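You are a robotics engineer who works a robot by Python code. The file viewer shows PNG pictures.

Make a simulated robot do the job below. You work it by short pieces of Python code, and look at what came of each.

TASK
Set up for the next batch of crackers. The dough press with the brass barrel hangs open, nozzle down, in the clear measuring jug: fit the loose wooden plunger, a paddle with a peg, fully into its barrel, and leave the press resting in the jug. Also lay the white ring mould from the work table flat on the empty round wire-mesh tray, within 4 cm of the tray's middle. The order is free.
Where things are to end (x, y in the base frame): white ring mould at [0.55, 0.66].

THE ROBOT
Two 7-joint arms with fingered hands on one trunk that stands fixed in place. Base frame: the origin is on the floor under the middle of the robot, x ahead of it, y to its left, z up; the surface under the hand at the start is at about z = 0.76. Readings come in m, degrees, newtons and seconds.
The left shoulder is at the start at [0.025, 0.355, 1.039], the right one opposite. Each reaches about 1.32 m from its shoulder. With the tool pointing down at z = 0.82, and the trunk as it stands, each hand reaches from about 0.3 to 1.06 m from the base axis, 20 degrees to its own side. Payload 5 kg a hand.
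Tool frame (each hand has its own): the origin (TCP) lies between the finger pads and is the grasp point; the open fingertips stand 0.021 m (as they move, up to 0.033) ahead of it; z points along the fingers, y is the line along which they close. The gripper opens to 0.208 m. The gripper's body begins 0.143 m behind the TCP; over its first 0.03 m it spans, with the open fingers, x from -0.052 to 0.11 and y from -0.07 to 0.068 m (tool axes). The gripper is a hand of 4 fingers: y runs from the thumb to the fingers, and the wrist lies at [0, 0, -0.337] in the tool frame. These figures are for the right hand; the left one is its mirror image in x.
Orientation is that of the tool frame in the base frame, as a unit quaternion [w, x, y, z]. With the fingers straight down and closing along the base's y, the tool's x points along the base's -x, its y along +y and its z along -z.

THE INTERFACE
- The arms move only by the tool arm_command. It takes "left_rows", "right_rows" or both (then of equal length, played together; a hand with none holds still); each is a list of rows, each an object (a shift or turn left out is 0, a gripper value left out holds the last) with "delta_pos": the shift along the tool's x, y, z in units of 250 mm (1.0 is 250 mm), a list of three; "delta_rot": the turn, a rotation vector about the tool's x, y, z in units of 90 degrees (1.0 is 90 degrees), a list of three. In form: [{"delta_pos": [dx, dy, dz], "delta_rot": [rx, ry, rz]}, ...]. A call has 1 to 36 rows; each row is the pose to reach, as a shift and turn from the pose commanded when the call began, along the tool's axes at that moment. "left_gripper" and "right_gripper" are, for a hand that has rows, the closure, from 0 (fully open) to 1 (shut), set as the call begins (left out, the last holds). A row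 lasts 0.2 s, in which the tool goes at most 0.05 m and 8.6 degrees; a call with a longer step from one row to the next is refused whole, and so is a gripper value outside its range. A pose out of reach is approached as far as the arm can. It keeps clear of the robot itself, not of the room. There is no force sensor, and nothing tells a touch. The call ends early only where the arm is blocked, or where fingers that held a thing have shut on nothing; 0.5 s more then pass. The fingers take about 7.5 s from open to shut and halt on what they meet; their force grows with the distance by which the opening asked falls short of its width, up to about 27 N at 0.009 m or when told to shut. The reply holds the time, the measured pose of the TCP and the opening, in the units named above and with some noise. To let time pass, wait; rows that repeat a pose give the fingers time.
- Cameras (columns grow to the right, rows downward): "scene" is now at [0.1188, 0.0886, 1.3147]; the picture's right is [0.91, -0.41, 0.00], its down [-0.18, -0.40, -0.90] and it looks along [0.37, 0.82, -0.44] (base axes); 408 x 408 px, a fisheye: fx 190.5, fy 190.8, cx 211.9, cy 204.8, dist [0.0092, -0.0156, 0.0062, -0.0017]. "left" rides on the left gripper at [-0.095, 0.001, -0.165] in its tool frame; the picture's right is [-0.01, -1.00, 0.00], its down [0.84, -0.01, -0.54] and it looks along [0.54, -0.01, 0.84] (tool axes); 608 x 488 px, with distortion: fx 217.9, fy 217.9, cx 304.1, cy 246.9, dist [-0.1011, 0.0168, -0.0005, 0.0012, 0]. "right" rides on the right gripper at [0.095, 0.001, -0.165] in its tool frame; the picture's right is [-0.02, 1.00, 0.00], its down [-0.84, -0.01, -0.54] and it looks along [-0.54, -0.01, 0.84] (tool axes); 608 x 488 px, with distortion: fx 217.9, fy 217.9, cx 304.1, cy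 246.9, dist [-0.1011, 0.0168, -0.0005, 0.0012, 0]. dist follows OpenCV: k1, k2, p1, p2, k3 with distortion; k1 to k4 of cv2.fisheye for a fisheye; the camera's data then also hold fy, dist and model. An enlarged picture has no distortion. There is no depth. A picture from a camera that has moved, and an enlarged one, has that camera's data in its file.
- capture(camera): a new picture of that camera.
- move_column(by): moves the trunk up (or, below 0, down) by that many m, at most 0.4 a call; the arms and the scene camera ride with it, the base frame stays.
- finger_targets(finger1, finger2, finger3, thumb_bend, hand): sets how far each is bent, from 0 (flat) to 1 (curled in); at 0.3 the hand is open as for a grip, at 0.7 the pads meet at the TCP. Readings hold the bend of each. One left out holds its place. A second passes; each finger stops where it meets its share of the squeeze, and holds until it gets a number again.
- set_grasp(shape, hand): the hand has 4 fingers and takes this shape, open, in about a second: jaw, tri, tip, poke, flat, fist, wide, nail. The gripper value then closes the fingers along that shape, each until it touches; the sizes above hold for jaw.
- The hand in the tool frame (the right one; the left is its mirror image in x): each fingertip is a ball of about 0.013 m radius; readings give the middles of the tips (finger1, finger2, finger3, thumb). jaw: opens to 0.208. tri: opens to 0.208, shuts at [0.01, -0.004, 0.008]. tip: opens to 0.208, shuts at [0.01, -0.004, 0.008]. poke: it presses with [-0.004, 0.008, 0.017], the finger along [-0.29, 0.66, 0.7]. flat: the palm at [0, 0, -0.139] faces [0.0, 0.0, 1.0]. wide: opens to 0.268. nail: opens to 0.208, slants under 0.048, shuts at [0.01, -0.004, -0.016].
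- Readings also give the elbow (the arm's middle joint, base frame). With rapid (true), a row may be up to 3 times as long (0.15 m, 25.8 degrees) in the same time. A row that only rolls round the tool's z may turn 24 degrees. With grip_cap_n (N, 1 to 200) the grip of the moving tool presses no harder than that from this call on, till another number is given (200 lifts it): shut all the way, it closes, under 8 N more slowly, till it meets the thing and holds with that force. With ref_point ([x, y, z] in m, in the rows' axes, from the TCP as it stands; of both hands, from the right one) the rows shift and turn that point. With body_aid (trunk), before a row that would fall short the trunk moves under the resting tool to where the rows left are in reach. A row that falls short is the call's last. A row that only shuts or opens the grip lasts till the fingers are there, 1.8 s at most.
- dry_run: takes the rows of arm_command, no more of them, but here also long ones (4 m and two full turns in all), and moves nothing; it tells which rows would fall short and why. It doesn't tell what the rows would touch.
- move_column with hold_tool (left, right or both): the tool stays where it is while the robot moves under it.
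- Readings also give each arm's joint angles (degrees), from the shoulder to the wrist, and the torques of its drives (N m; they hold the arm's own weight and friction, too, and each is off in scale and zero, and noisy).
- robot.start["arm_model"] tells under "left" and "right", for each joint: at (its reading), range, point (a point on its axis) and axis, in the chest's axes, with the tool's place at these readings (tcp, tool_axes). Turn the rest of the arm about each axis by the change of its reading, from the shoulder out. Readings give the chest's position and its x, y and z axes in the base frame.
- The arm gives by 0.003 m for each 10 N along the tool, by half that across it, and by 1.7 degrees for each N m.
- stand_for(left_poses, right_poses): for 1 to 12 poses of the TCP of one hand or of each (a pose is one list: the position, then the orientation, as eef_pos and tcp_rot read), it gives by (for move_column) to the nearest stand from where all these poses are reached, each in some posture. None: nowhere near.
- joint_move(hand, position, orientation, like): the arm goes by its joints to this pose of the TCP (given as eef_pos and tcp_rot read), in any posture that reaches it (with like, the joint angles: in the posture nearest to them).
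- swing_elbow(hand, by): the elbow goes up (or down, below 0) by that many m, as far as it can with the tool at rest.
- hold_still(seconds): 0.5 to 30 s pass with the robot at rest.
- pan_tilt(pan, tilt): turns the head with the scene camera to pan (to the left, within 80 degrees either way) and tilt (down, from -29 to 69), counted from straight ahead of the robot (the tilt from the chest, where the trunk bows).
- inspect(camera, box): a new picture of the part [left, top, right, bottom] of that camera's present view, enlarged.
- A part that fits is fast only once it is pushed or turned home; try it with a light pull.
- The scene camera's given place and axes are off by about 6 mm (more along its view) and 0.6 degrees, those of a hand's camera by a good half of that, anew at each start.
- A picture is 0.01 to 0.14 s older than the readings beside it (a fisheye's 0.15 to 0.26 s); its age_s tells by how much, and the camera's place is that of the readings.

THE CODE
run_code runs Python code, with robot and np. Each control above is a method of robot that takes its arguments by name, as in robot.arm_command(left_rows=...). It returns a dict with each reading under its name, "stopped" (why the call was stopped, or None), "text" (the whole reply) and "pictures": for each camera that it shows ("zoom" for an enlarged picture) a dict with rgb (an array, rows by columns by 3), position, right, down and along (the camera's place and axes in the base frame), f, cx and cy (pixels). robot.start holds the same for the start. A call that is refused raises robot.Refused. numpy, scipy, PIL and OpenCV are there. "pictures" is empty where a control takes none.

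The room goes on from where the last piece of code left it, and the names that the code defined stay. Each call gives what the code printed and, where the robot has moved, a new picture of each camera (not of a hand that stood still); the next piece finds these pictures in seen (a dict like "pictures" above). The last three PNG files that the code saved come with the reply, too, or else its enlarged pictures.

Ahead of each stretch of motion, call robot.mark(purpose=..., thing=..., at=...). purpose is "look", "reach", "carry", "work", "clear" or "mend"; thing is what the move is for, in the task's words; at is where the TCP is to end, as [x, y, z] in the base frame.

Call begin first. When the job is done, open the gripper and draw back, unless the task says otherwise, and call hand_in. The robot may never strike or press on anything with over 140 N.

Request:
begin()

```text
The code runs in /workdir/runs/start0.
clock: 0.0
left_eef_pos: [0.4745, 0.6323, 1.0697]
left_tcp_rot: [0.0, -0.293, 0.956, 0.0]
left_width: 0.2077
left_shape: jaw
left_bend: [0.3, 0.3, 0.3, 0.3]
left_fingertips: [[-0.0285, 0.1171, 0.0081], [0.0287, 0.1171, 0.0075], [0.0287, -0.1165, 0.0083], [-0.0293, -0.1158, 0.0078]]
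left_joint angles: [5.9, 120.9, 16.3, 107.1, -53.8, 98.9, -32.7]
left_joint torques: [25.2, 38.45, 25.89, -14.13, 0.2, -0.58, 0.17]
left_elbow: [0.0411, 0.7869, 1.3127]
right_eef_pos: [0.5485, 0.1577, 1.1039]
right_tcp_rot: [-0.001, -0.292, 0.956, -0.001]
right_width: 0.2081
right_shape: jaw
right_bend: [0.3, 0.3, 0.3, 0.3]
right_fingertips: [[0.0291, 0.1157, 0.0095], [-0.0291, 0.1162, 0.0096], [-0.0287, -0.1161, 0.0092], [0.0296, -0.1168, 0.0077]]
right_joint angles: [131.3, -3.4, -93.7, 72.2, -50.0, 96.5, 132.7]
right_joint torques: [46.04, 18.94, 19.71, -14.97, -0.47, 0.21, -0.23]
right_elbow: [0.414, -0.288, 1.3652]
trunk travel left (down, up): [-0.417, 0.204]
chest position: [0.0062, 0.0003, 1.0397]
chest axes: [[0.9998, 0.0, -0.0205], [0.0, 1.0, 0.0], [0.0205, 0.0, 0.9998]]
head pan, tilt: [65.9, 26.1]
at 0 s; pictures: scene, right, left
```

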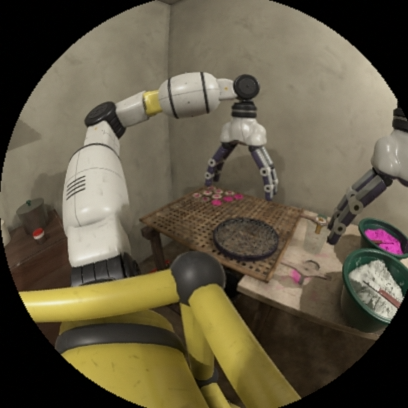

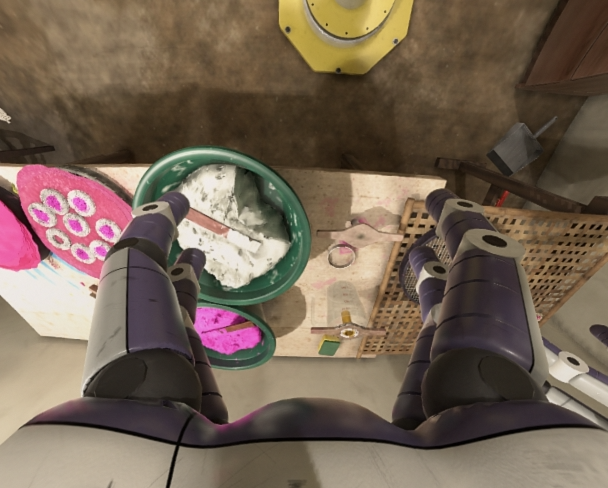

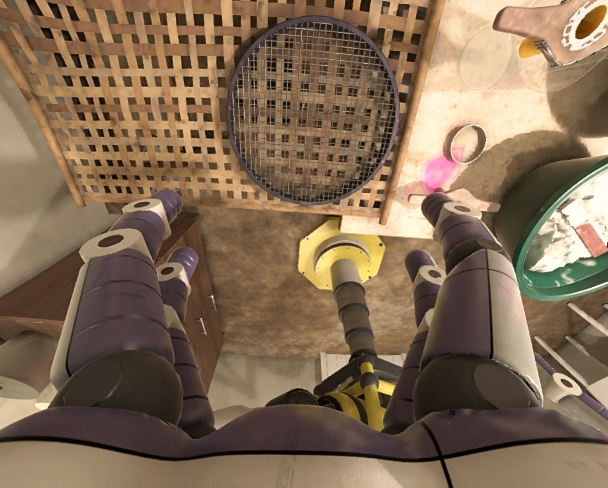

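```python
import json
from PIL import Image
s=robot.start
print(s.keys())
for k,p in s['pictures'].items():
    print(k,{a:(b if a!='rgb' else b.shape) for a,b in p.items()})
print(json.dumps(s['arm_model'],default=str))
z1=robot.inspect(camera='right',box=[290,180,430,292])
z2=robot.inspect(camera='right',box=[290,270,410,366])
z3=robot.inspect(camera='scene',box=[270,200,360,290])
print(z1['text'])
print({a:(b if a!='rgb' else b.shape) for a,b in z1['pictures']['zoom'].items()})
```

```text
dict_keys(['stopped', 'text', 'clock', 'left_eef_pos', 'left_tcp_rot', 'left_width', 'left_shape', 'left_bend', 'left_fingertips', 'left_joint angles', 'left_joint torques', 'left_elbow', 'right_eef_pos', 'right_tcp_rot', 'right_width', 'right_shape', 'right_bend', 'right_fingertips', 'right_joint angles', 'right_joint torques', 'right_elbow', 'trunk travel left (down, up)', 'chest position', 'chest axes', 'head pan, tilt', 'pictures', 'arm_model'])
scene {'position': array([0.1188, 0.0886, 1.3147]), 'right': array([ 0.9131, -0.4077,  0.    ]), 'down': array([-0.1792, -0.4014, -0.8982]), 'along': array([ 0.3662,  0.8201, -0.4396]), 'f': 190.5, 'cx': 211.9, 'cy': 204.8, 'fy': 190.8, 'dist': array([ 0.0092, -0.0156,  0.0062, -0.0017]), 'model': 'fisheye', 'age_s': 0.207, 'rgb': (408, 408, 3)}
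right {'position': array([0.4701, 0.1057, 1.2691]), 'right': array([-5.471e-01,  8.372e-01,  3.000e-04]), 'down': array([0.7054, 0.4607, 0.5387]), 'along': array([ 0.4509,  0.295 , -0.8425]), 'f': 217.9, 'cx': 304.1, 'cy': 246.9, 'fy': 217.9, 'dist': array([-0.1011,  0.0168, -0.0005,  0.0012,  0.    ]), 'model': 'radial', 'age_s': 0.032, 'rgb': (488, 608, 3)}
left {'position': array([0.5509, 0.6864, 1.2329]), 'right': array([ 5.711e-01, -8.208e-01,  1.000e-04]), 'down': array([-0.692 , -0.4814,  0.5381]), 'along': array([-0.4416, -0.3074, -0.843 ]), 'f': 217.9, 'cx': 304.1, 'cy': 246.9, 'fy': 217.9, 'dist': array([-0.1011,  0.0168, -0.0005,  0.0012,  0.    ]), 'model': 'radial', 'age_s': 0.038, 'rgb': (488, 608, 3)}
{"left": {"at": [5.87, 120.91, 16.33, 107.11, -53.84, 98.86, -32.73], "range": [[-66.0, 170.0], [-23.0, 147.0], [-147.0, 147.0], [2.0, 144.0], [-164.0, 164.0], [-115.0, 115.0], [-172.0, 172.0]], "point": [[0.02, 0.2686, 0.0], [0.02, 0.3553, 0.0], [0.012, 0.4865, 0.0781], [0.0278, 0.7872, 0.2729], [0.1722, 0.7573, 0.3208], [0.4615, 0.6324, 0.3761], [0.4626, 0.6324, 0.3211]], "axis": [[0.0, -1.0, 0.0], [0.9948, 0.0, 0.1023], [0.0526, -0.858, -0.5109], [0.3639, 0.4929, -0.7903], [-0.9043, 0.3905, -0.1728], [0.3951, 0.9186, 0.0082], [-0.0207, 0.0, 0.9998]], "slides": [false, false, false, false, false, false, false], "tcp": [0.4684, 0.6324, 0.039], "tool_axes": [[-0.829, -0.559, -0.0171], [-0.5589, 0.8291, -0.0116], [0.0207, 0.0, -0.9998]]}, "right": {"at": [131.3, -3.45, -93.68, 72.17, -49.95, 96.51, 132.68], "range": [[-66.0, 170.0], [-23.0, 147.0], [-147.0, 147.0], [2.0, 144.0], [-164.0, 164.0], [-115.0, 115.0], [-172.0, 172.0]], "point": [[0.02, -0.2686, 0.0], [0.02, -0.3553, 0.0], [0.1347, -0.3461, 0.1007], [0.4021, -0.2876, 0.3325], [0.4628, -0.1513, 0.3746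], [0.5354, 0.1579, 0.4124], [0.5366, 0.1579, 0.3574]], "axis": [[0.0, -1.0, 0.0], [0.66, 0.0, -0.7512], [0.7499, 0.0601, 0.6588], [-0.6616, 0.0641, 0.7471], [0.227, 0.9667, 0.1182], [-0.9728, 0.2309, -0.0199], [0.0205, 0.0001, -0.9998]], "slides": [false, false, false, false, false, false, false], "tcp": [0.5423, 0.1579, 0.0753], "tool_axes": [[-0.8291, -0.5588, -0.0171], [-0.5587, 0.8293, -0.0114], [0.0205, 0.0001, -0.9998]]}}
4.17 times; it has an f, cx and cy of its own
{'position': array([0.4701, 0.1057, 1.2691]), 'right': array([-5.471e-01,  8.372e-01,  3.000e-04]), 'down': array([0.7054, 0.4607, 0.5387]), 'along': array([ 0.4509,  0.295 , -0.8425]), 'f': 909.0, 'cx': 59.9, 'cy': 290.9, 'age_s': 0.032, 'rgb': (486, 608, 3)}
at 0 s; pictures: 002_zoom.png, 003_zoom.png, 004_zoom.png
```

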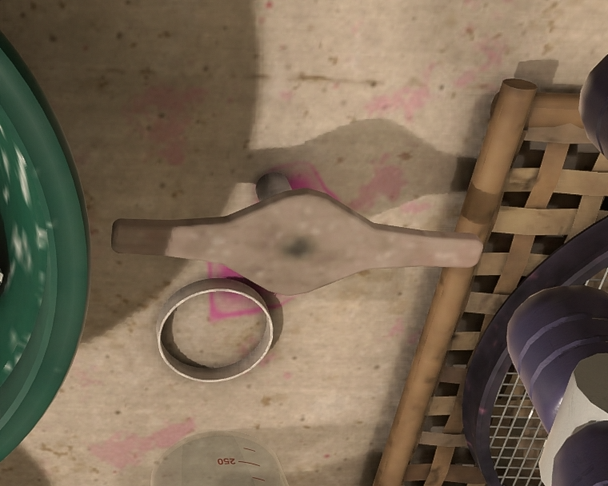

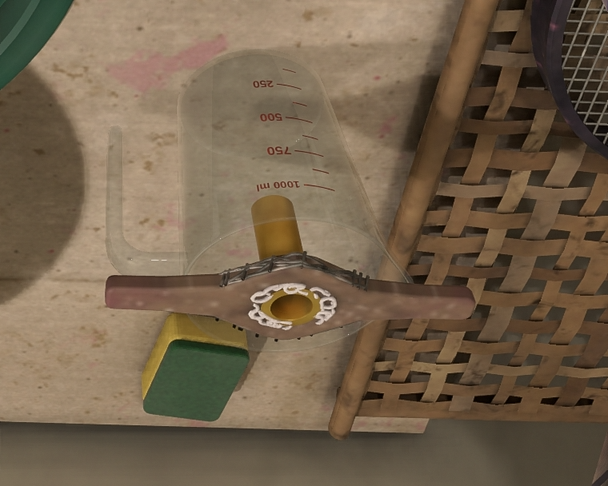

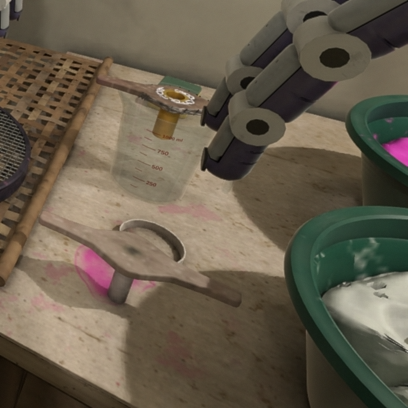

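```python
z4=robot.inspect(camera='left',box=[395,110,535,222])
z5=robot.inspect(camera='left',box=[448,0,608,128])
z6=robot.inspect(camera='scene',box=[275,240,343,308])
for z in (z4,z5,z6): print(z['text'],{a:(b if a!='rgb' else b.shape) for a,b in z['pictures']['zoom'].items()})
```

```text
3.52 times; it has an f, cx and cy of its own {'position': array([0.5509, 0.6864, 1.2329]), 'right': array([ 5.711e-01, -8.208e-01,  1.000e-04]), 'down': array([-0.692 , -0.4814,  0.5381]), 'along': array([-0.4416, -0.3074, -0.843 ]), 'f': 767.0, 'cx': -325.5, 'cy': 564.5, 'age_s': 0.038, 'rgb': (486, 608, 3)}
3.02 times; it has an f, cx and cy of its own {'position': array([0.5509, 0.6864, 1.2329]), 'right': array([ 5.711e-01, -8.208e-01,  1.000e-04]), 'down': array([-0.692 , -0.4814,  0.5381]), 'along': array([-0.4416, -0.3074, -0.843 ]), 'f': 657.7, 'cx': -466.0, 'cy': 872.4, 'age_s': 0.038, 'rgb': (486, 608, 3)}
3.61 times; it has an f, cx and cy of its own {'position': array([0.1188, 0.0886, 1.3147]), 'right': array([ 0.9131, -0.4077,  0.    ]), 'down': array([-0.1792, -0.4014, -0.8982]), 'along': array([ 0.3662,  0.8201, -0.4396]), 'f': 687.2, 'cx': -239.2, 'cy': -116.9, 'age_s': 0.207, 'rgb': (408, 408, 3)}
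at 0 s; pictures: 005_zoom.png, 006_zoom.png, 007_zoom.png
```

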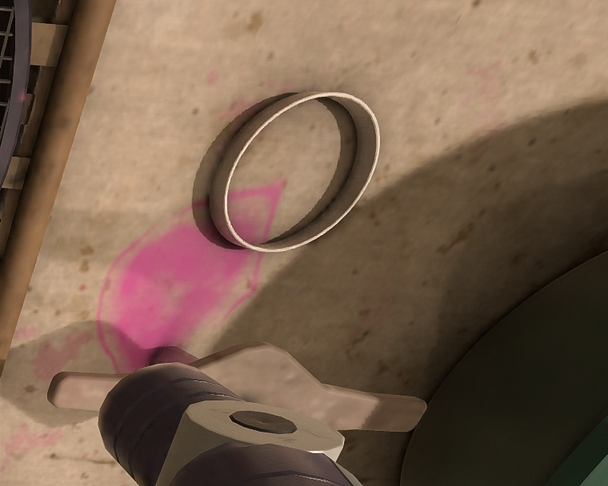

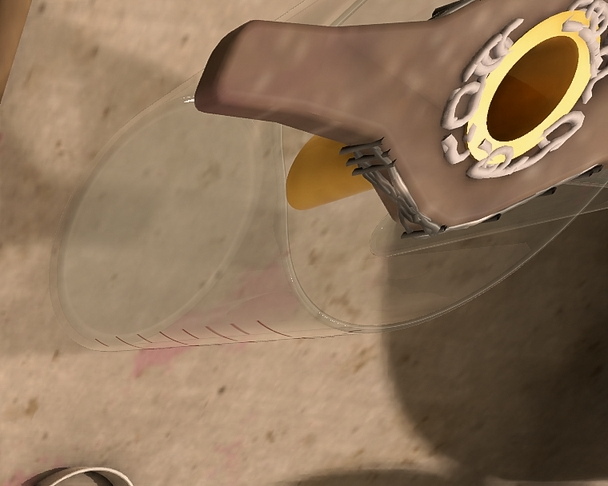

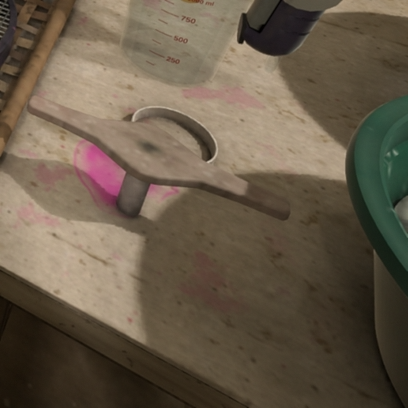

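```python
import cv2
from scipy.spatial.transform import Rotation as Rot
from scipy.optimize import least_squares
from PIL import Image, ImageDraw
np.set_printoptions(precision=4,suppress=True,linewidth=150)
def ray(p,u,v):
    f=p['f'];fy=p.get('fy',f)
    if 'dist' in p and p.get('model') is not None:
        K=np.array([[f,0,p['cx']],[0,fy,p['cy']],[0,0,1.]])
        pt=np.array([[[u,v]]],float)
        if p['model']=='fisheye': x,y=cv2.fisheye.undistortPoints(pt,K,np.array(p['dist'],float))[0,0]
        else: x,y=cv2.undistortPointsIter(pt,K,np.array(p['dist'],float),None,None,(3,100,1e-9))[0,0]
    else: x=(u-p['cx'])/f;y=(v-p['cy'])/fy
    d=x*np.array(p['right'])+y*np.array(p['down'])+np.array(p['along'])
    return np.array(p['position'],float),d/np.linalg.norm(d)
def proj(p,P):
    P=np.atleast_2d(np.array(P,float));M=np.array([p['right'],p['down'],p['along']])
    Q=(P-p['position'])@np.linalg.inv(M)
    f=p['f'];fy=p.get('fy',f)
    if 'dist' in p and p.get('model') is not None:
        K=np.array([[f,0,p['cx']],[0,fy,p['cy']],[0,0,1.]])
        if p['model']=='fisheye': return cv2.fisheye.projectPoints(Q[None],np.zeros(3),np.zeros(3),K,np.array(p['dist'],float))[0][0]
        return cv2.projectPoints(Q,np.zeros(3),np.zeros(3),K,np.array(p['dist'],float))[0][:,0]
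    return np.c_[p['cx']+f*Q[:,0]/Q[:,2],p['cy']+fy*Q[:,1]/Q[:,2]]
def onz(p,u,v,z):
    o,d=ray(p,u,v);return o+d*(z-o[2])/d[2]
def tri(*obs):
    A=np.zeros((3,3));b=np.zeros(3);R=[]
    for p,u,v in obs:
        o,d=ray(p,u,v);M=np.eye(3)-np.outer(d,d);A+=M;b+=M@o;R.append((o,M))
    X=np.linalg.solve(A,b)
    return X,np.array([np.linalg.norm(M@(X-o)) for o,M in R])
def Z(r): return r['pictures']['zoom']
def zoomat(cam,u,v,w):
    if cam=='scene': h=w;W=H=408
    else: h=w*488/608;W,H=608,488
    l=min(max(0,u-w/2),W-w);t=min(max(0,v-h/2),H-h)
    return Z(robot.inspect(camera=cam,box=[int(round(l)),int(round(t)),int(round(l+w)),int(round(t+h))]))
def show(p,name,scale=2,pts=None,lines=None,crop=None,grid=None):
    im=Image.fromarray(np.asarray(p['rgb']).astype(np.uint8))
    l,t=0,0
    if crop: im=im.crop(crop);l,t=crop[:2]
    im=im.resize((int(im.width*scale),int(im.height*scale)),Image.BICUBIC)
    d=ImageDraw.Draw(im)
    T=lambda q:((q[0]-l+.5)*scale-.5,(q[1]-t+.5)*scale-.5)
    if grid:
        for u in range(0,p['rgb'].shape[1],grid):
            x,_=T((u,0)); d.line([(x,0),(x,8)],fill=(255,255,0)); d.text((x+2,8),str(u),fill=(255,255,0))
            for v in range(0,p['rgb'].shape[0],grid):
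                x,y=T((u,v)); d.line([(x-2,y),(x+2,y)],fill=(0,255,255));d.line([(x,y-2),(x,y+2)],fill=(0,255,255))
        for v in range(0,p['rgb'].shape[0],grid):
            _,y=T((0,v)); d.line([(0,y),(8,y)],fill=(255,255,0)); d.text((10,y-4),str(v),fill=(255,255,0))
    cols=[(0,255,0),(255,0,0),(0,128,255),(255,255,0),(255,0,255),(0,255,255)]
    if lines:
        for i,L in enumerate(lines):
            d.line([T(q) for q in proj(p,L)],fill=cols[i%6])
    if pts is not None:
        for q in proj(p,pts):
            x,y=T(q);d.ellipse([x-2,y-2,x+2,y+2],outline=(0,255,0))
    im.save(name)
S0=robot.start['pictures']
A1,A2,A3,A4,A5,A6=[Z(z) for z in (z1,z2,z3,z4,z5,z6)]
Rm=zoomat('right',348,326,84)
Sm=zoomat('scene',317,224,46)
Lm=zoomat('left',558,40,100)
for n,p in (('Rm',Rm),('Sm',Sm),('Lm',Lm)): 
    show(p,n+'.png',2,grid=50);print(p['f'])
```

```text
1453.6
1157.4
1079.2
at 0 s; pictures: Rm.png, Sm.png, Lm.png
```

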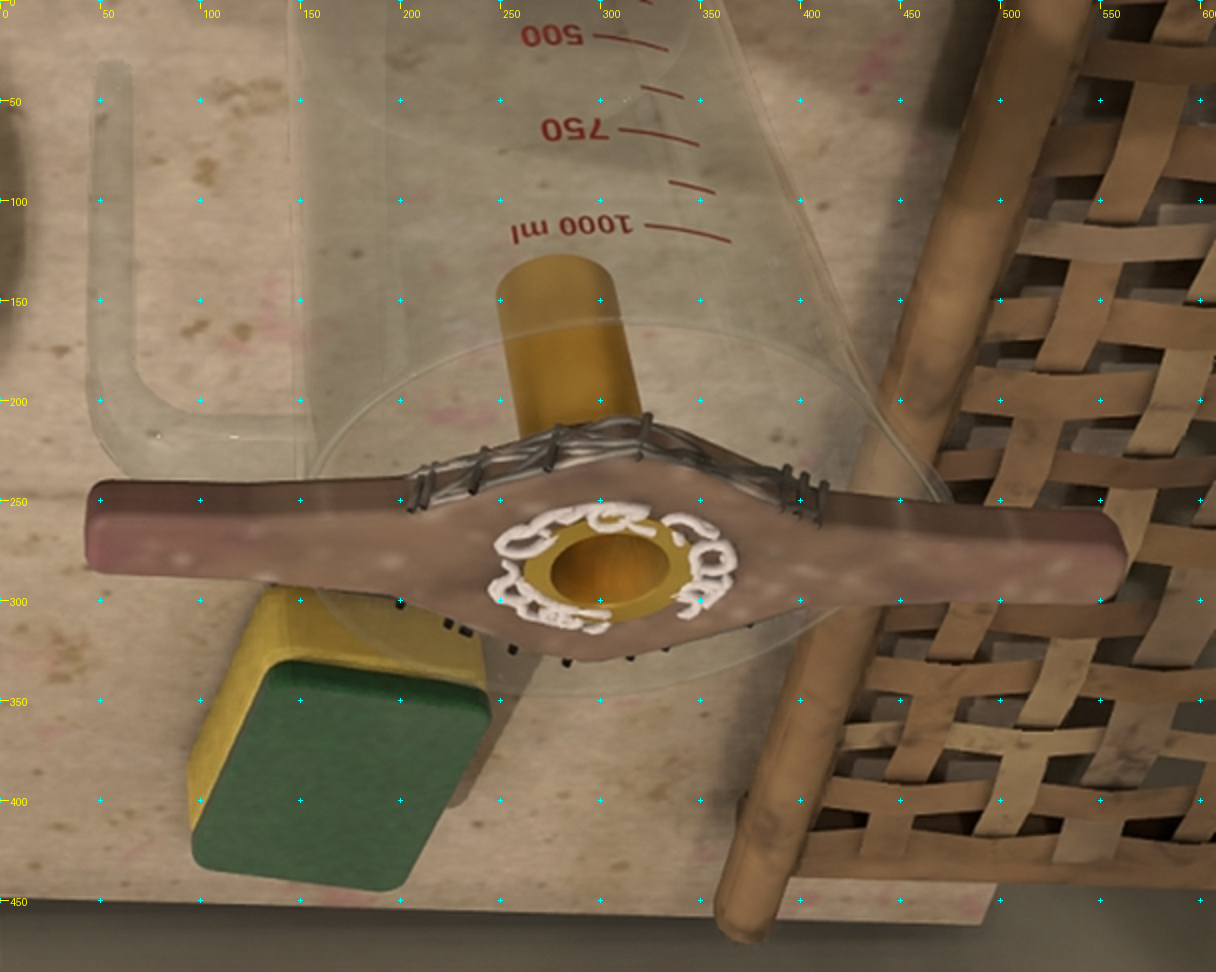

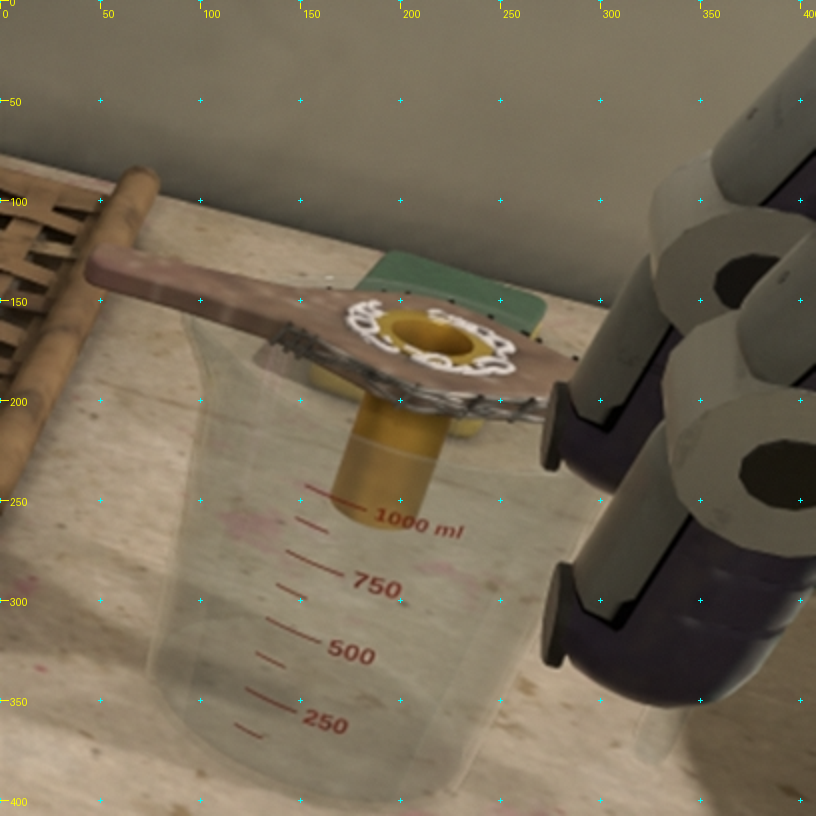

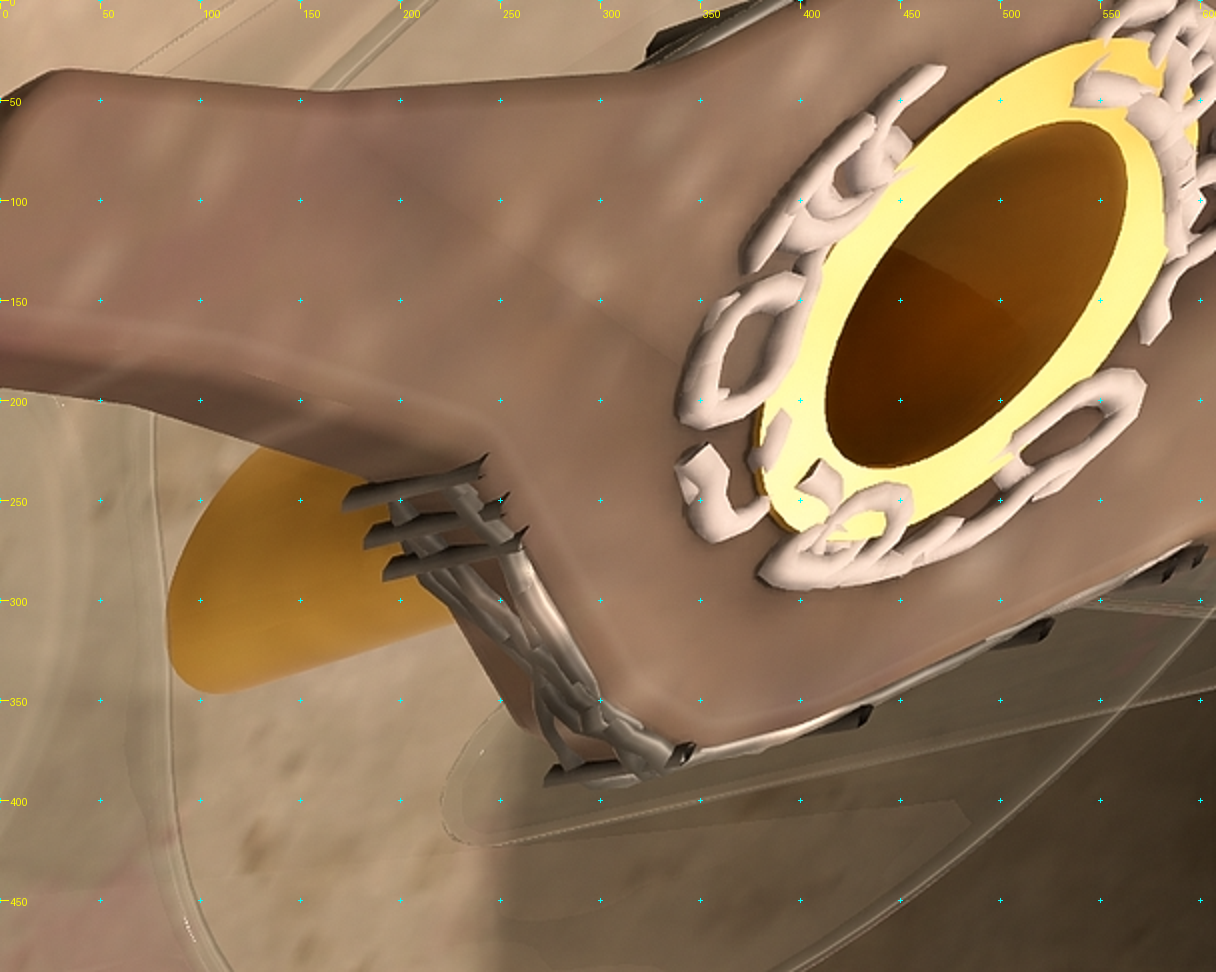

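```python
print(tri((Rm,305,284.5),(Lm,486,148)))
print(tri((Rm,305,284.5),(Lm,486,148),(Sm,216,168)))
H0=tri((Rm,305,284.5),(Lm,486,148))[0]
for uv in [(275,287),(334.5,282),(305,265.5),(305,303.5)]: print(onz(Rm,*uv,H0[2])-H0)
for uv in [(412,200),(563,92),(535,60),(440,233)]: print(np.linalg.norm(onz(Lm,*uv,H0[2])-H0))
print('press ends',onz(Rm,44,272,H0[2]),onz(Rm,562,286,H0[2]))
# ring
print('ring',tri((A1,215,335),(A4,302,171)))
Rp=zoomat('right',360,237,100)
Lp=zoomat('left',455,190,100)
Sp=zoomat('scene',306,271,52)
for n,p in (('Rp',Rp),('Sp',Sp),('Lp',Lp)): 
    show(p,n+'.png',2,grid=50);print(p['f'])
```

```text
(array([0.8193, 0.4766, 0.9158]), array([0.0011, 0.0011]))
(array([0.8187, 0.4769, 0.9203]), array([0.0029, 0.0039, 0.0056]))
[ 0.0092 -0.0081  0.    ]
[-0.0059  0.0093  0.    ]
[-0.0075 -0.0068  0.    ]
[0.0109 0.0084 0.    ]
0.013137814496927936
0.010022631984470731
0.010591724395083383
0.012614191735293448
press ends [0.87   0.388  0.9158] [0.7669 0.5618 0.9158]
ring (array([0.7078, 0.3854, 0.7729]), array([0.0004, 0.0004]))
1287.5
954.3
1107.1
at 0 s; pictures: Rp.png, Sp.png, Lp.png
```

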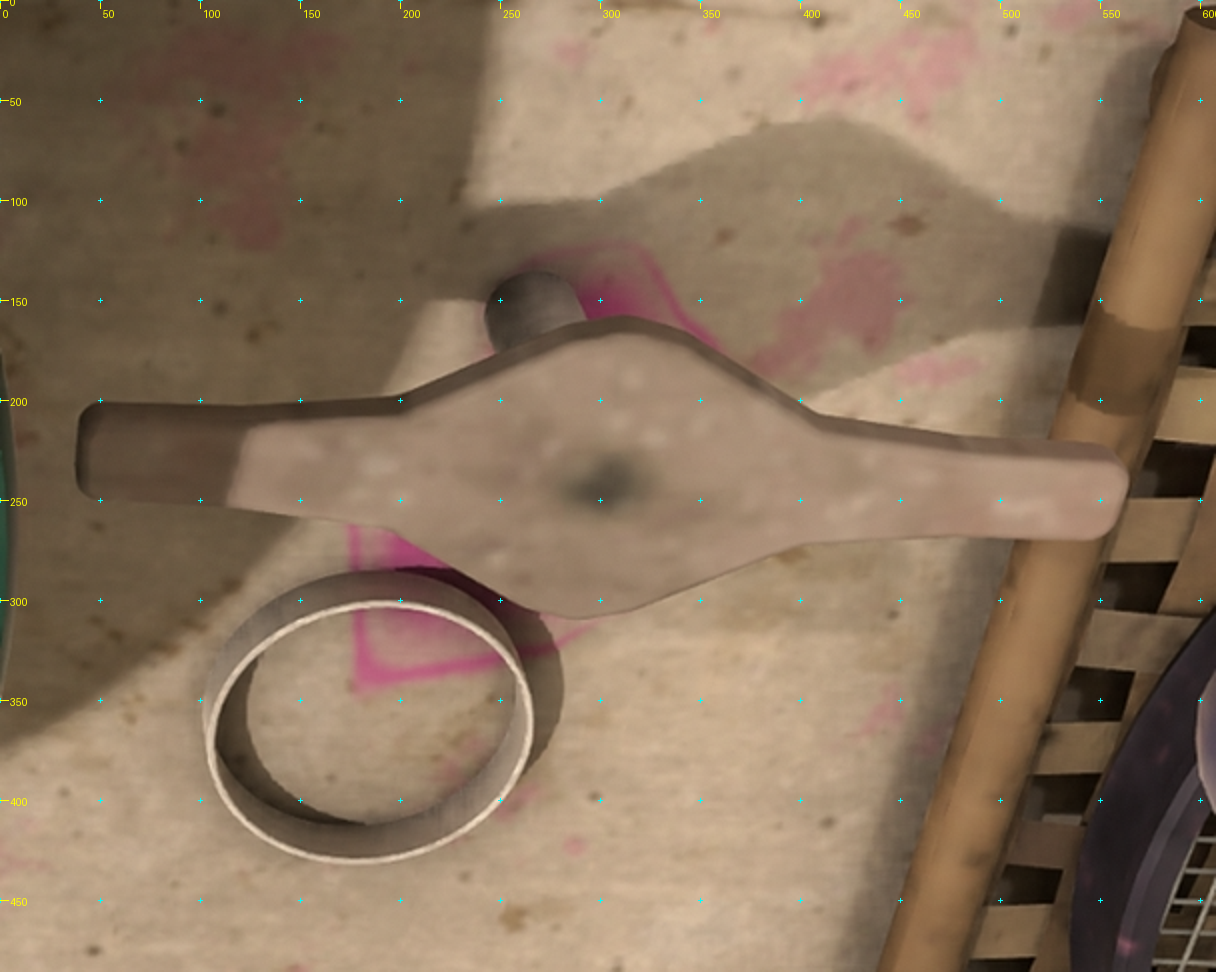

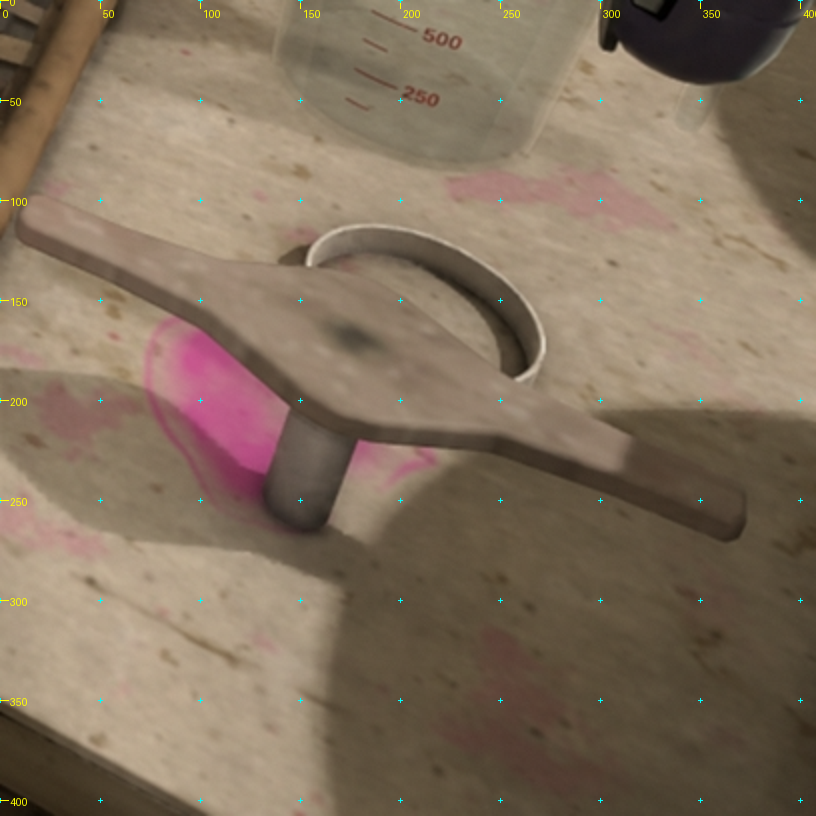

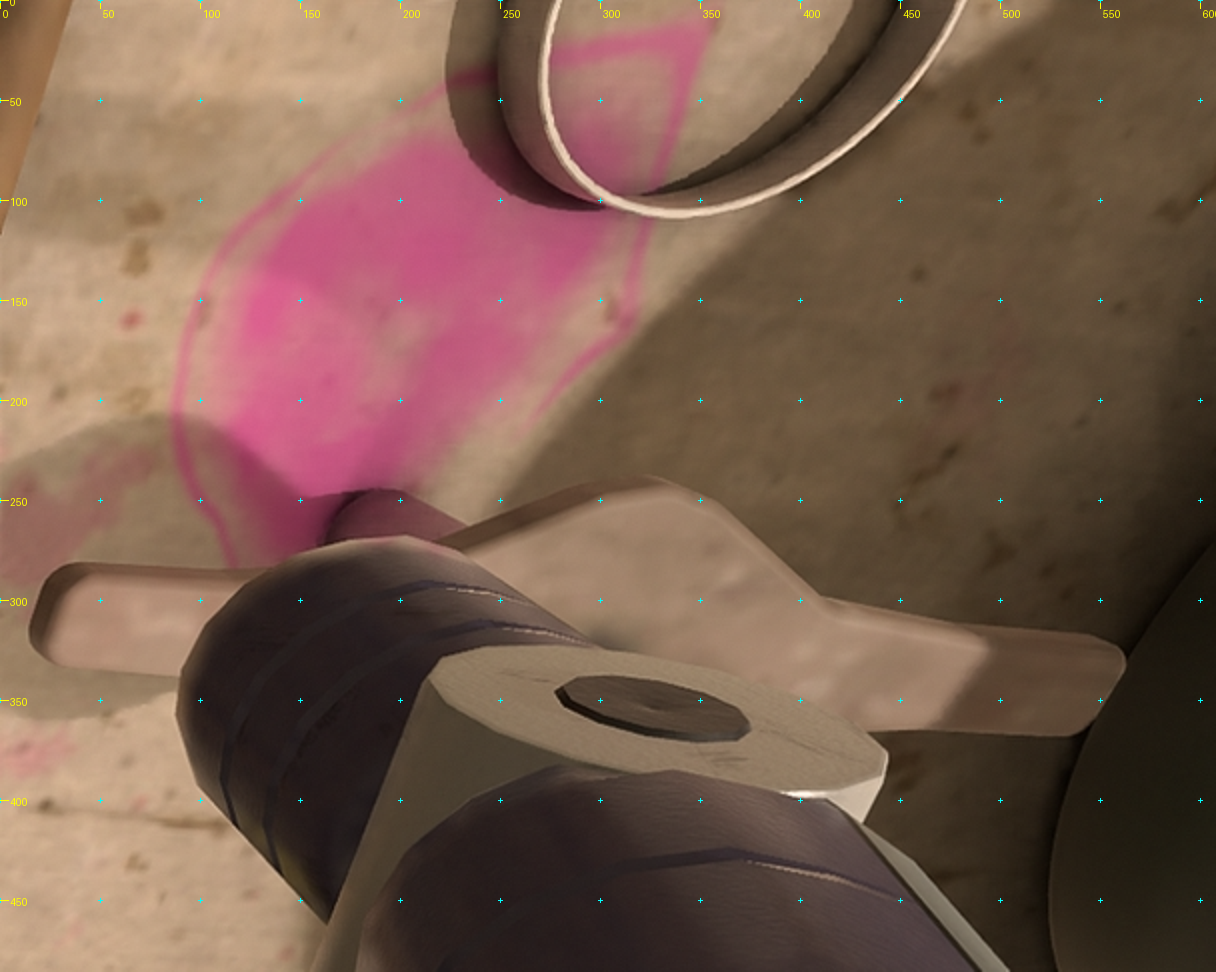

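```python
print('table',tri((Rp,179,344),(Lp,353,12)))
e1=tri((Rp,39,229),(Lp,553,347));e2=tri((Rp,561,250),(Lp,30,310));print(e1,e2)
print('with scene',tri((Rp,39,229),(Sp,368,250)),tri((Rp,561,250),(Sp,17,104)),tri((Rp,303,242),(Sp,175,168)))
c=(e1[0]+e2[0])/2;d=e2[0]-e1[0];print(c,np.linalg.norm(d),np.degrees(np.arctan2(d[1],d[0])))
zt=c[2]
ax=d/np.linalg.norm(d);ax[2]=0;ay=np.array([ax[1],-ax[0],0])
for uv in [(303,242),(313,166),(292,309),(200,207),(194,264),(407,215),(400,272),(50,211),(48,249),(550,231),(546,270),(122,213),(116,254),(480,226),(478,268)]:
    q=onz(Rp,*uv,zt)-c;print(uv,round(q@ax,4),round(q@ay,4))
print('peg base',onz(Rp,268,157,0.76),onz(Rp,243,157,0.76),onz(Rp,293,157,0.76))
R0=np.array([0.7078,0.3854,0.7729])
for uv in [(103,368),(267,362),(190,300),(180,432)]: q=onz(Rp,*uv,R0[2]);print(q,np.linalg.norm(q-R0))
Lt=Z(robot.inspect(camera='left',box=[180,0,450,216]))
St=zoomat('scene',246,240,90)
show(Lt,'Lt.png',2,grid=50);show(St,'St.png',2,grid=50)
show(S0['right'],'R0.png',2,grid=50)
```

```text
table (array([0.7025, 0.3809, 0.7627]), array([0.0019, 0.0019]))
(array([0.6556, 0.2622, 0.8373]), array([0.0015, 0.0015])) (array([0.5524, 0.4366, 0.838 ]), array([0.0016, 0.0016]))
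with scene (array([0.6547, 0.2617, 0.8436]), array([0.0017, 0.0017])) (array([0.5523, 0.4304, 0.8475]), array([0.0009, 0.0009])) (array([0.6039, 0.3483, 0.8452]), array([0.0016, 0.0016]))
[0.604  0.3494 0.8376] 0.20268465861941004 120.58743226881799
(303, 242) 0.0001 0.0024
(313, 166) -0.0023 -0.0301
(292, 309) 0.0014 0.0332
(200, 207) -0.0419 -0.011
(194, 264) -0.0406 0.0141
(407, 215) 0.0375 -0.0111
(400, 272) 0.0405 0.0142
(50, 211) -0.0986 -0.0067
(48, 249) -0.098 0.0099
(550, 231) 0.0939 -0.0067
(546, 270) 0.0974 0.0107
(122, 213) -0.0712 -0.0071
(116, 254) -0.0715 0.011
(480, 226) 0.0665 -0.0076
(478, 268) 0.0706 0.011
peg base [0.6063 0.3534 0.76  ] [0.6123 0.3443 0.76  ] [0.6004 0.3626 0.76  ]
[0.7303 0.354  0.7729] 0.03864969460342215
[0.6852 0.4166 0.7729] 0.0385155836770463
[0.6779 0.3646 0.7729] 0.03647765541040694
[0.7406 0.4083 0.7729] 0.04000087687254649
at 0 s; pictures: Lt.png, St.png, R0.png
```

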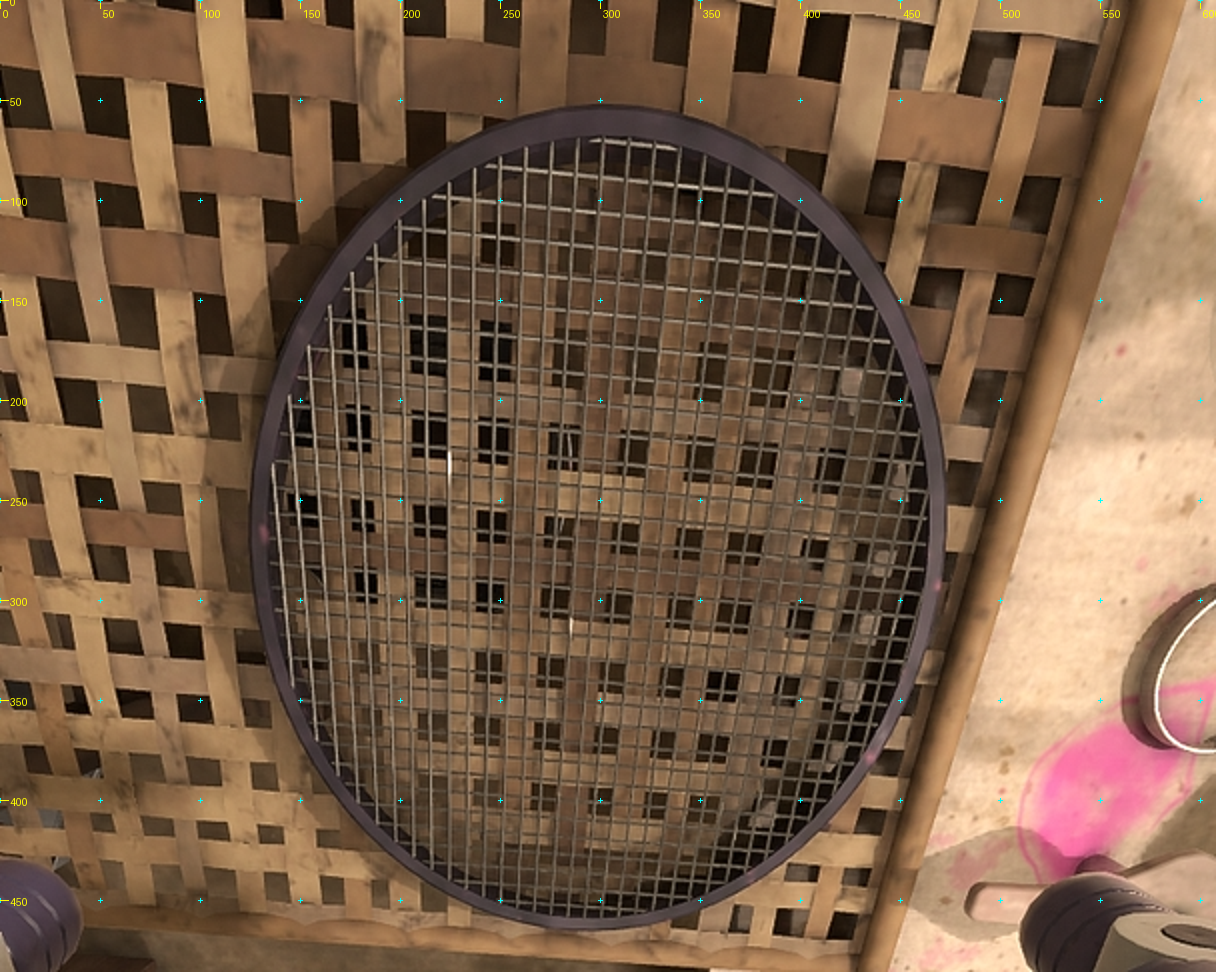

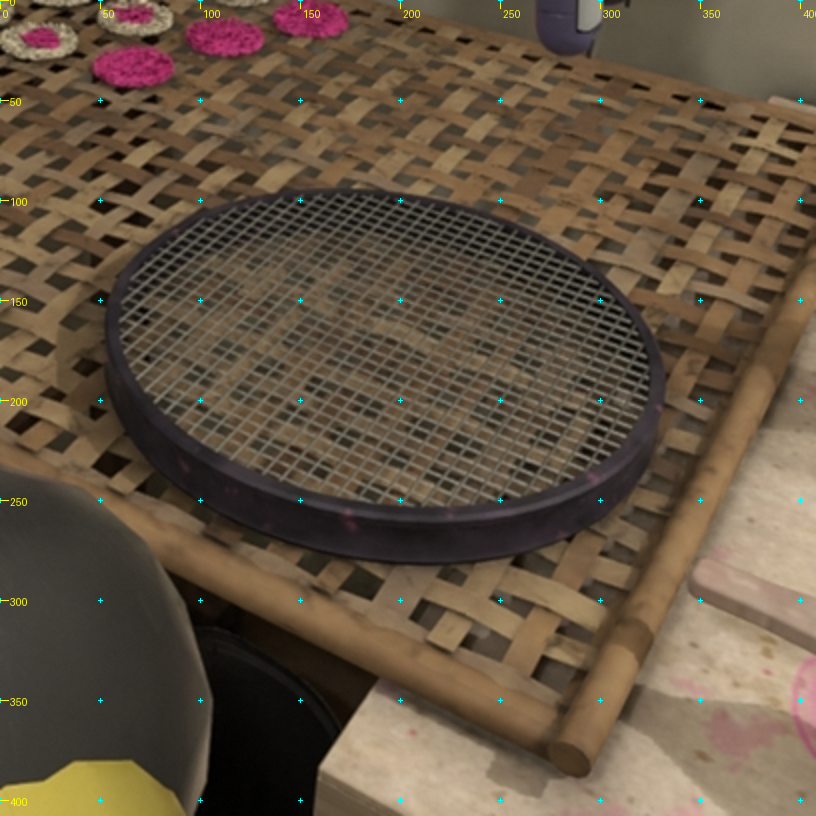

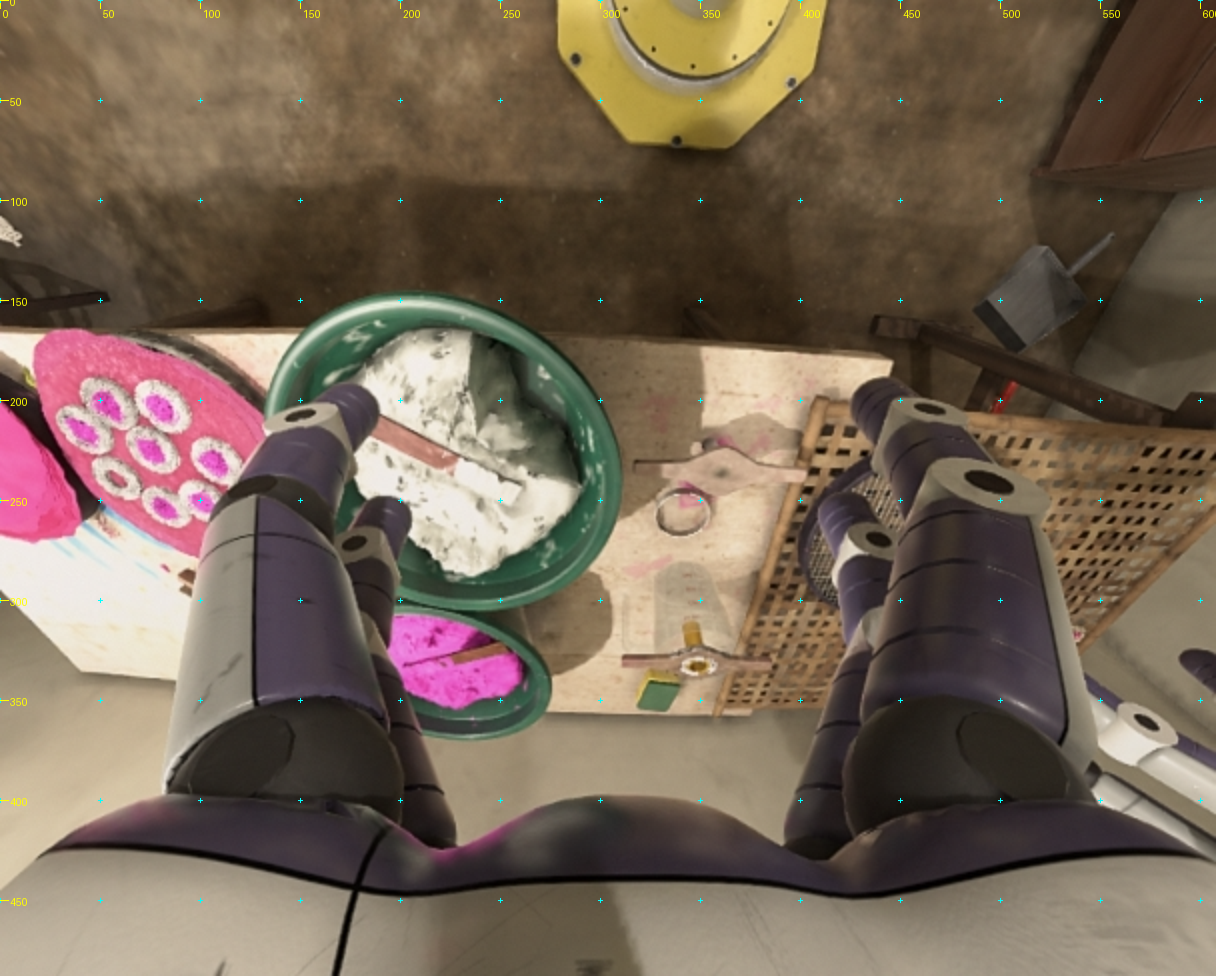

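```python
print('tray spots',tri((Lt,436,379),(St,296,238)),tri((Lt,469,293),(St,329,204)))
for z in (0.80,0.81):
    P=np.array([onz(Lt,*uv,z) for uv in [(302,52),(125,270),(473,250),(292,465),(200,92),(420,110),(180,412),(420,402)]])
    r=least_squares(lambda x:np.linalg.norm(P[:,:2]-x[:2],axis=1)-x[2],[.55,.66,.15]);print(z,r.x,r.fun)
    P=np.array([onz(St,*uv,z) for uv in [(53,160),(165,94),(333,190),(215,260),(100,105),(300,135),(100,230),(300,238)]])
    r=least_squares(lambda x:np.linalg.norm(P[:,:2]-x[:2],axis=1)-x[2],[.55,.66,.15]);print(' scene',z,r.x,r.fun)
for z in (0.88,0.91,0.94):
    P=np.array([onz(S0['right'],*uv,z) for uv in [(311,235),(205,146),(135,195),(240,305),(285,175),(295,280)]])
    r=least_squares(lambda x:np.linalg.norm(P[:,:2]-x[:2],axis=1)-x[2],[.7,.1,.15]);print('bowl',z,r.x)
    P=np.array([onz(A3,*uv,z) for uv in [(285,265),(300,228),(340,208),(400,208),(300,320),(340,380)]])
    r=least_squares(lambda x:np.linalg.norm(P[:,:2]-x[:2],axis=1)-x[2],[.7,.1,.15]);print(' scene bowl',z,r.x)
for i in range(4):
    r=robot.capture(camera='left');print(list(r.keys()) if i==0 else '',r.get('left_eef_pos'),r.get('left_tcp_rot'),r['pictures']['left']['position'],r['pictures']['left']['along'])
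def tiles(cam,u0,v0,u1,v1,w):
    h=w if cam=='scene' else w*488/608
    out=[]
    for v in np.linspace(v0+h/2,v1-h/2,max(1,int(np.ceil((v1-v0)/h*1.15)))):
        for u in np.linspace(u0+w/2,u1-w/2,max(1,int(np.ceil((u1-u0)/w*1.15)))):
            out.append(zoomat(cam,u,v,w))
    return out
TL0=tiles('left',380,0,608,240,100)
TR0=tiles('right',280,165,440,365,100)
TS0=tiles('scene',240,195,365,325,62)
print(len(TL0),len(TR0),len(TS0))
U=np.array([np.cos(np.radians(30.6)),np.sin(np.radians(30.6)),0]);V=np.array([-U[1],U[0],0])
def ortho(T,z,u0,u1,v0,v1,res):
    us=np.arange(u1,u0,-res);vs=np.arange(v1,v0,-res)
    G=us[:,None,None]*U+vs[None,:,None]*V+np.array([0,0,z])
    out=np.zeros(G.shape,np.uint8);best=np.full(G.shape[:2],-1.)
    for p in T:
        M=np.array([p['right'],p['down'],p['along']]);Q=(G-p['position'])@np.linalg.inv(M)
        x=(p['cx']+p['f']*Q[...,0]/Q[...,2]).astype(np.float32);y=(p['cy']+p['f']*Q[...,1]/Q[...,2]).astype(np.float32)
        H,W=p['rgb'].shape[:2]
        m=np.minimum(np.minimum(x,W-1-x),np.minimum(y,H-1-y));m[Q[...,2]<=0]=-1
        im=cv2.remap(np.asarray(p['rgb']).astype(np.uint8),x,y,cv2.INTER_LINEAR)
        k=(m>best)&(m>=0);out[k]=im[k];best[k]=m[k]
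    return out
print(c@U,c@V,H0@U,H0@V,R0@U,R0@V)
o=[ortho(T,0.76,0.55,1.05,-0.2,0.15,0.0007) for T in (TL0,TR0,TS0)]
Image.fromarray(np.hstack(o)).save('o_table.png')
o=[ortho(T,0.915,0.89,1.01,-0.13,0.12,0.00025) for T in (TL0,TR0)]
Image.fromarray(np.vstack(o)).save('o_press.png')
```

```text
tray spots (array([0.5721, 0.521 , 0.8209]), array([0.002, 0.002])) (array([0.6374, 0.5485, 0.8207]), array([0.0024, 0.0024]))
0.8 [0.5451 0.6639 0.1534] [ 0.0004 -0.      0.0006  0.0005 -0.     -0.0006 -0.0002 -0.0005]
 scene 0.8 [0.5667 0.6918 0.1588] [-0.003   0.0005 -0.0003  0.0019  0.0017 -0.0006  0.0008 -0.001 ]
0.81 [0.5453 0.6644 0.1498] [ 0.0004 -0.      0.0006  0.0004 -0.     -0.0006 -0.0002 -0.0005]
 scene 0.81 [0.558  0.68   0.1557] [-0.003   0.0005 -0.0003  0.0019  0.0017 -0.0006  0.0008 -0.001 ]
bowl 0.88 [0.762  0.0882 0.1907]
 scene bowl 0.88 [0.7955 0.0674 0.2125]
bowl 0.91 [0.7395 0.0896 0.176 ]
 scene bowl 0.91 [0.7488 0.0689 0.1979]
bowl 0.94 [0.717  0.0909 0.1613]
 scene bowl 0.94 [0.7021 0.0703 0.1832]
['stopped', 'text', 'taken', 'pictures'] None None [0.5509 0.6864 1.2329] [-0.4416 -0.3074 -0.843 ]
 None None [0.5509 0.6864 1.2329] [-0.4416 -0.3074 -0.843 ]
 None None [0.5509 0.6864 1.2329] [-0.4416 -0.3074 -0.843 ]
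 None None [0.5509 0.6864 1.2329] [-0.4416 -0.3074 -0.843 ]
12 6 9
0.6977503533916974 -0.0067098837400217356 0.9478002765493351 -0.006770318857268304 0.8054177683435845 -0.02856953686079294
at 0 s; pictures: o_table.png, o_press.png
```

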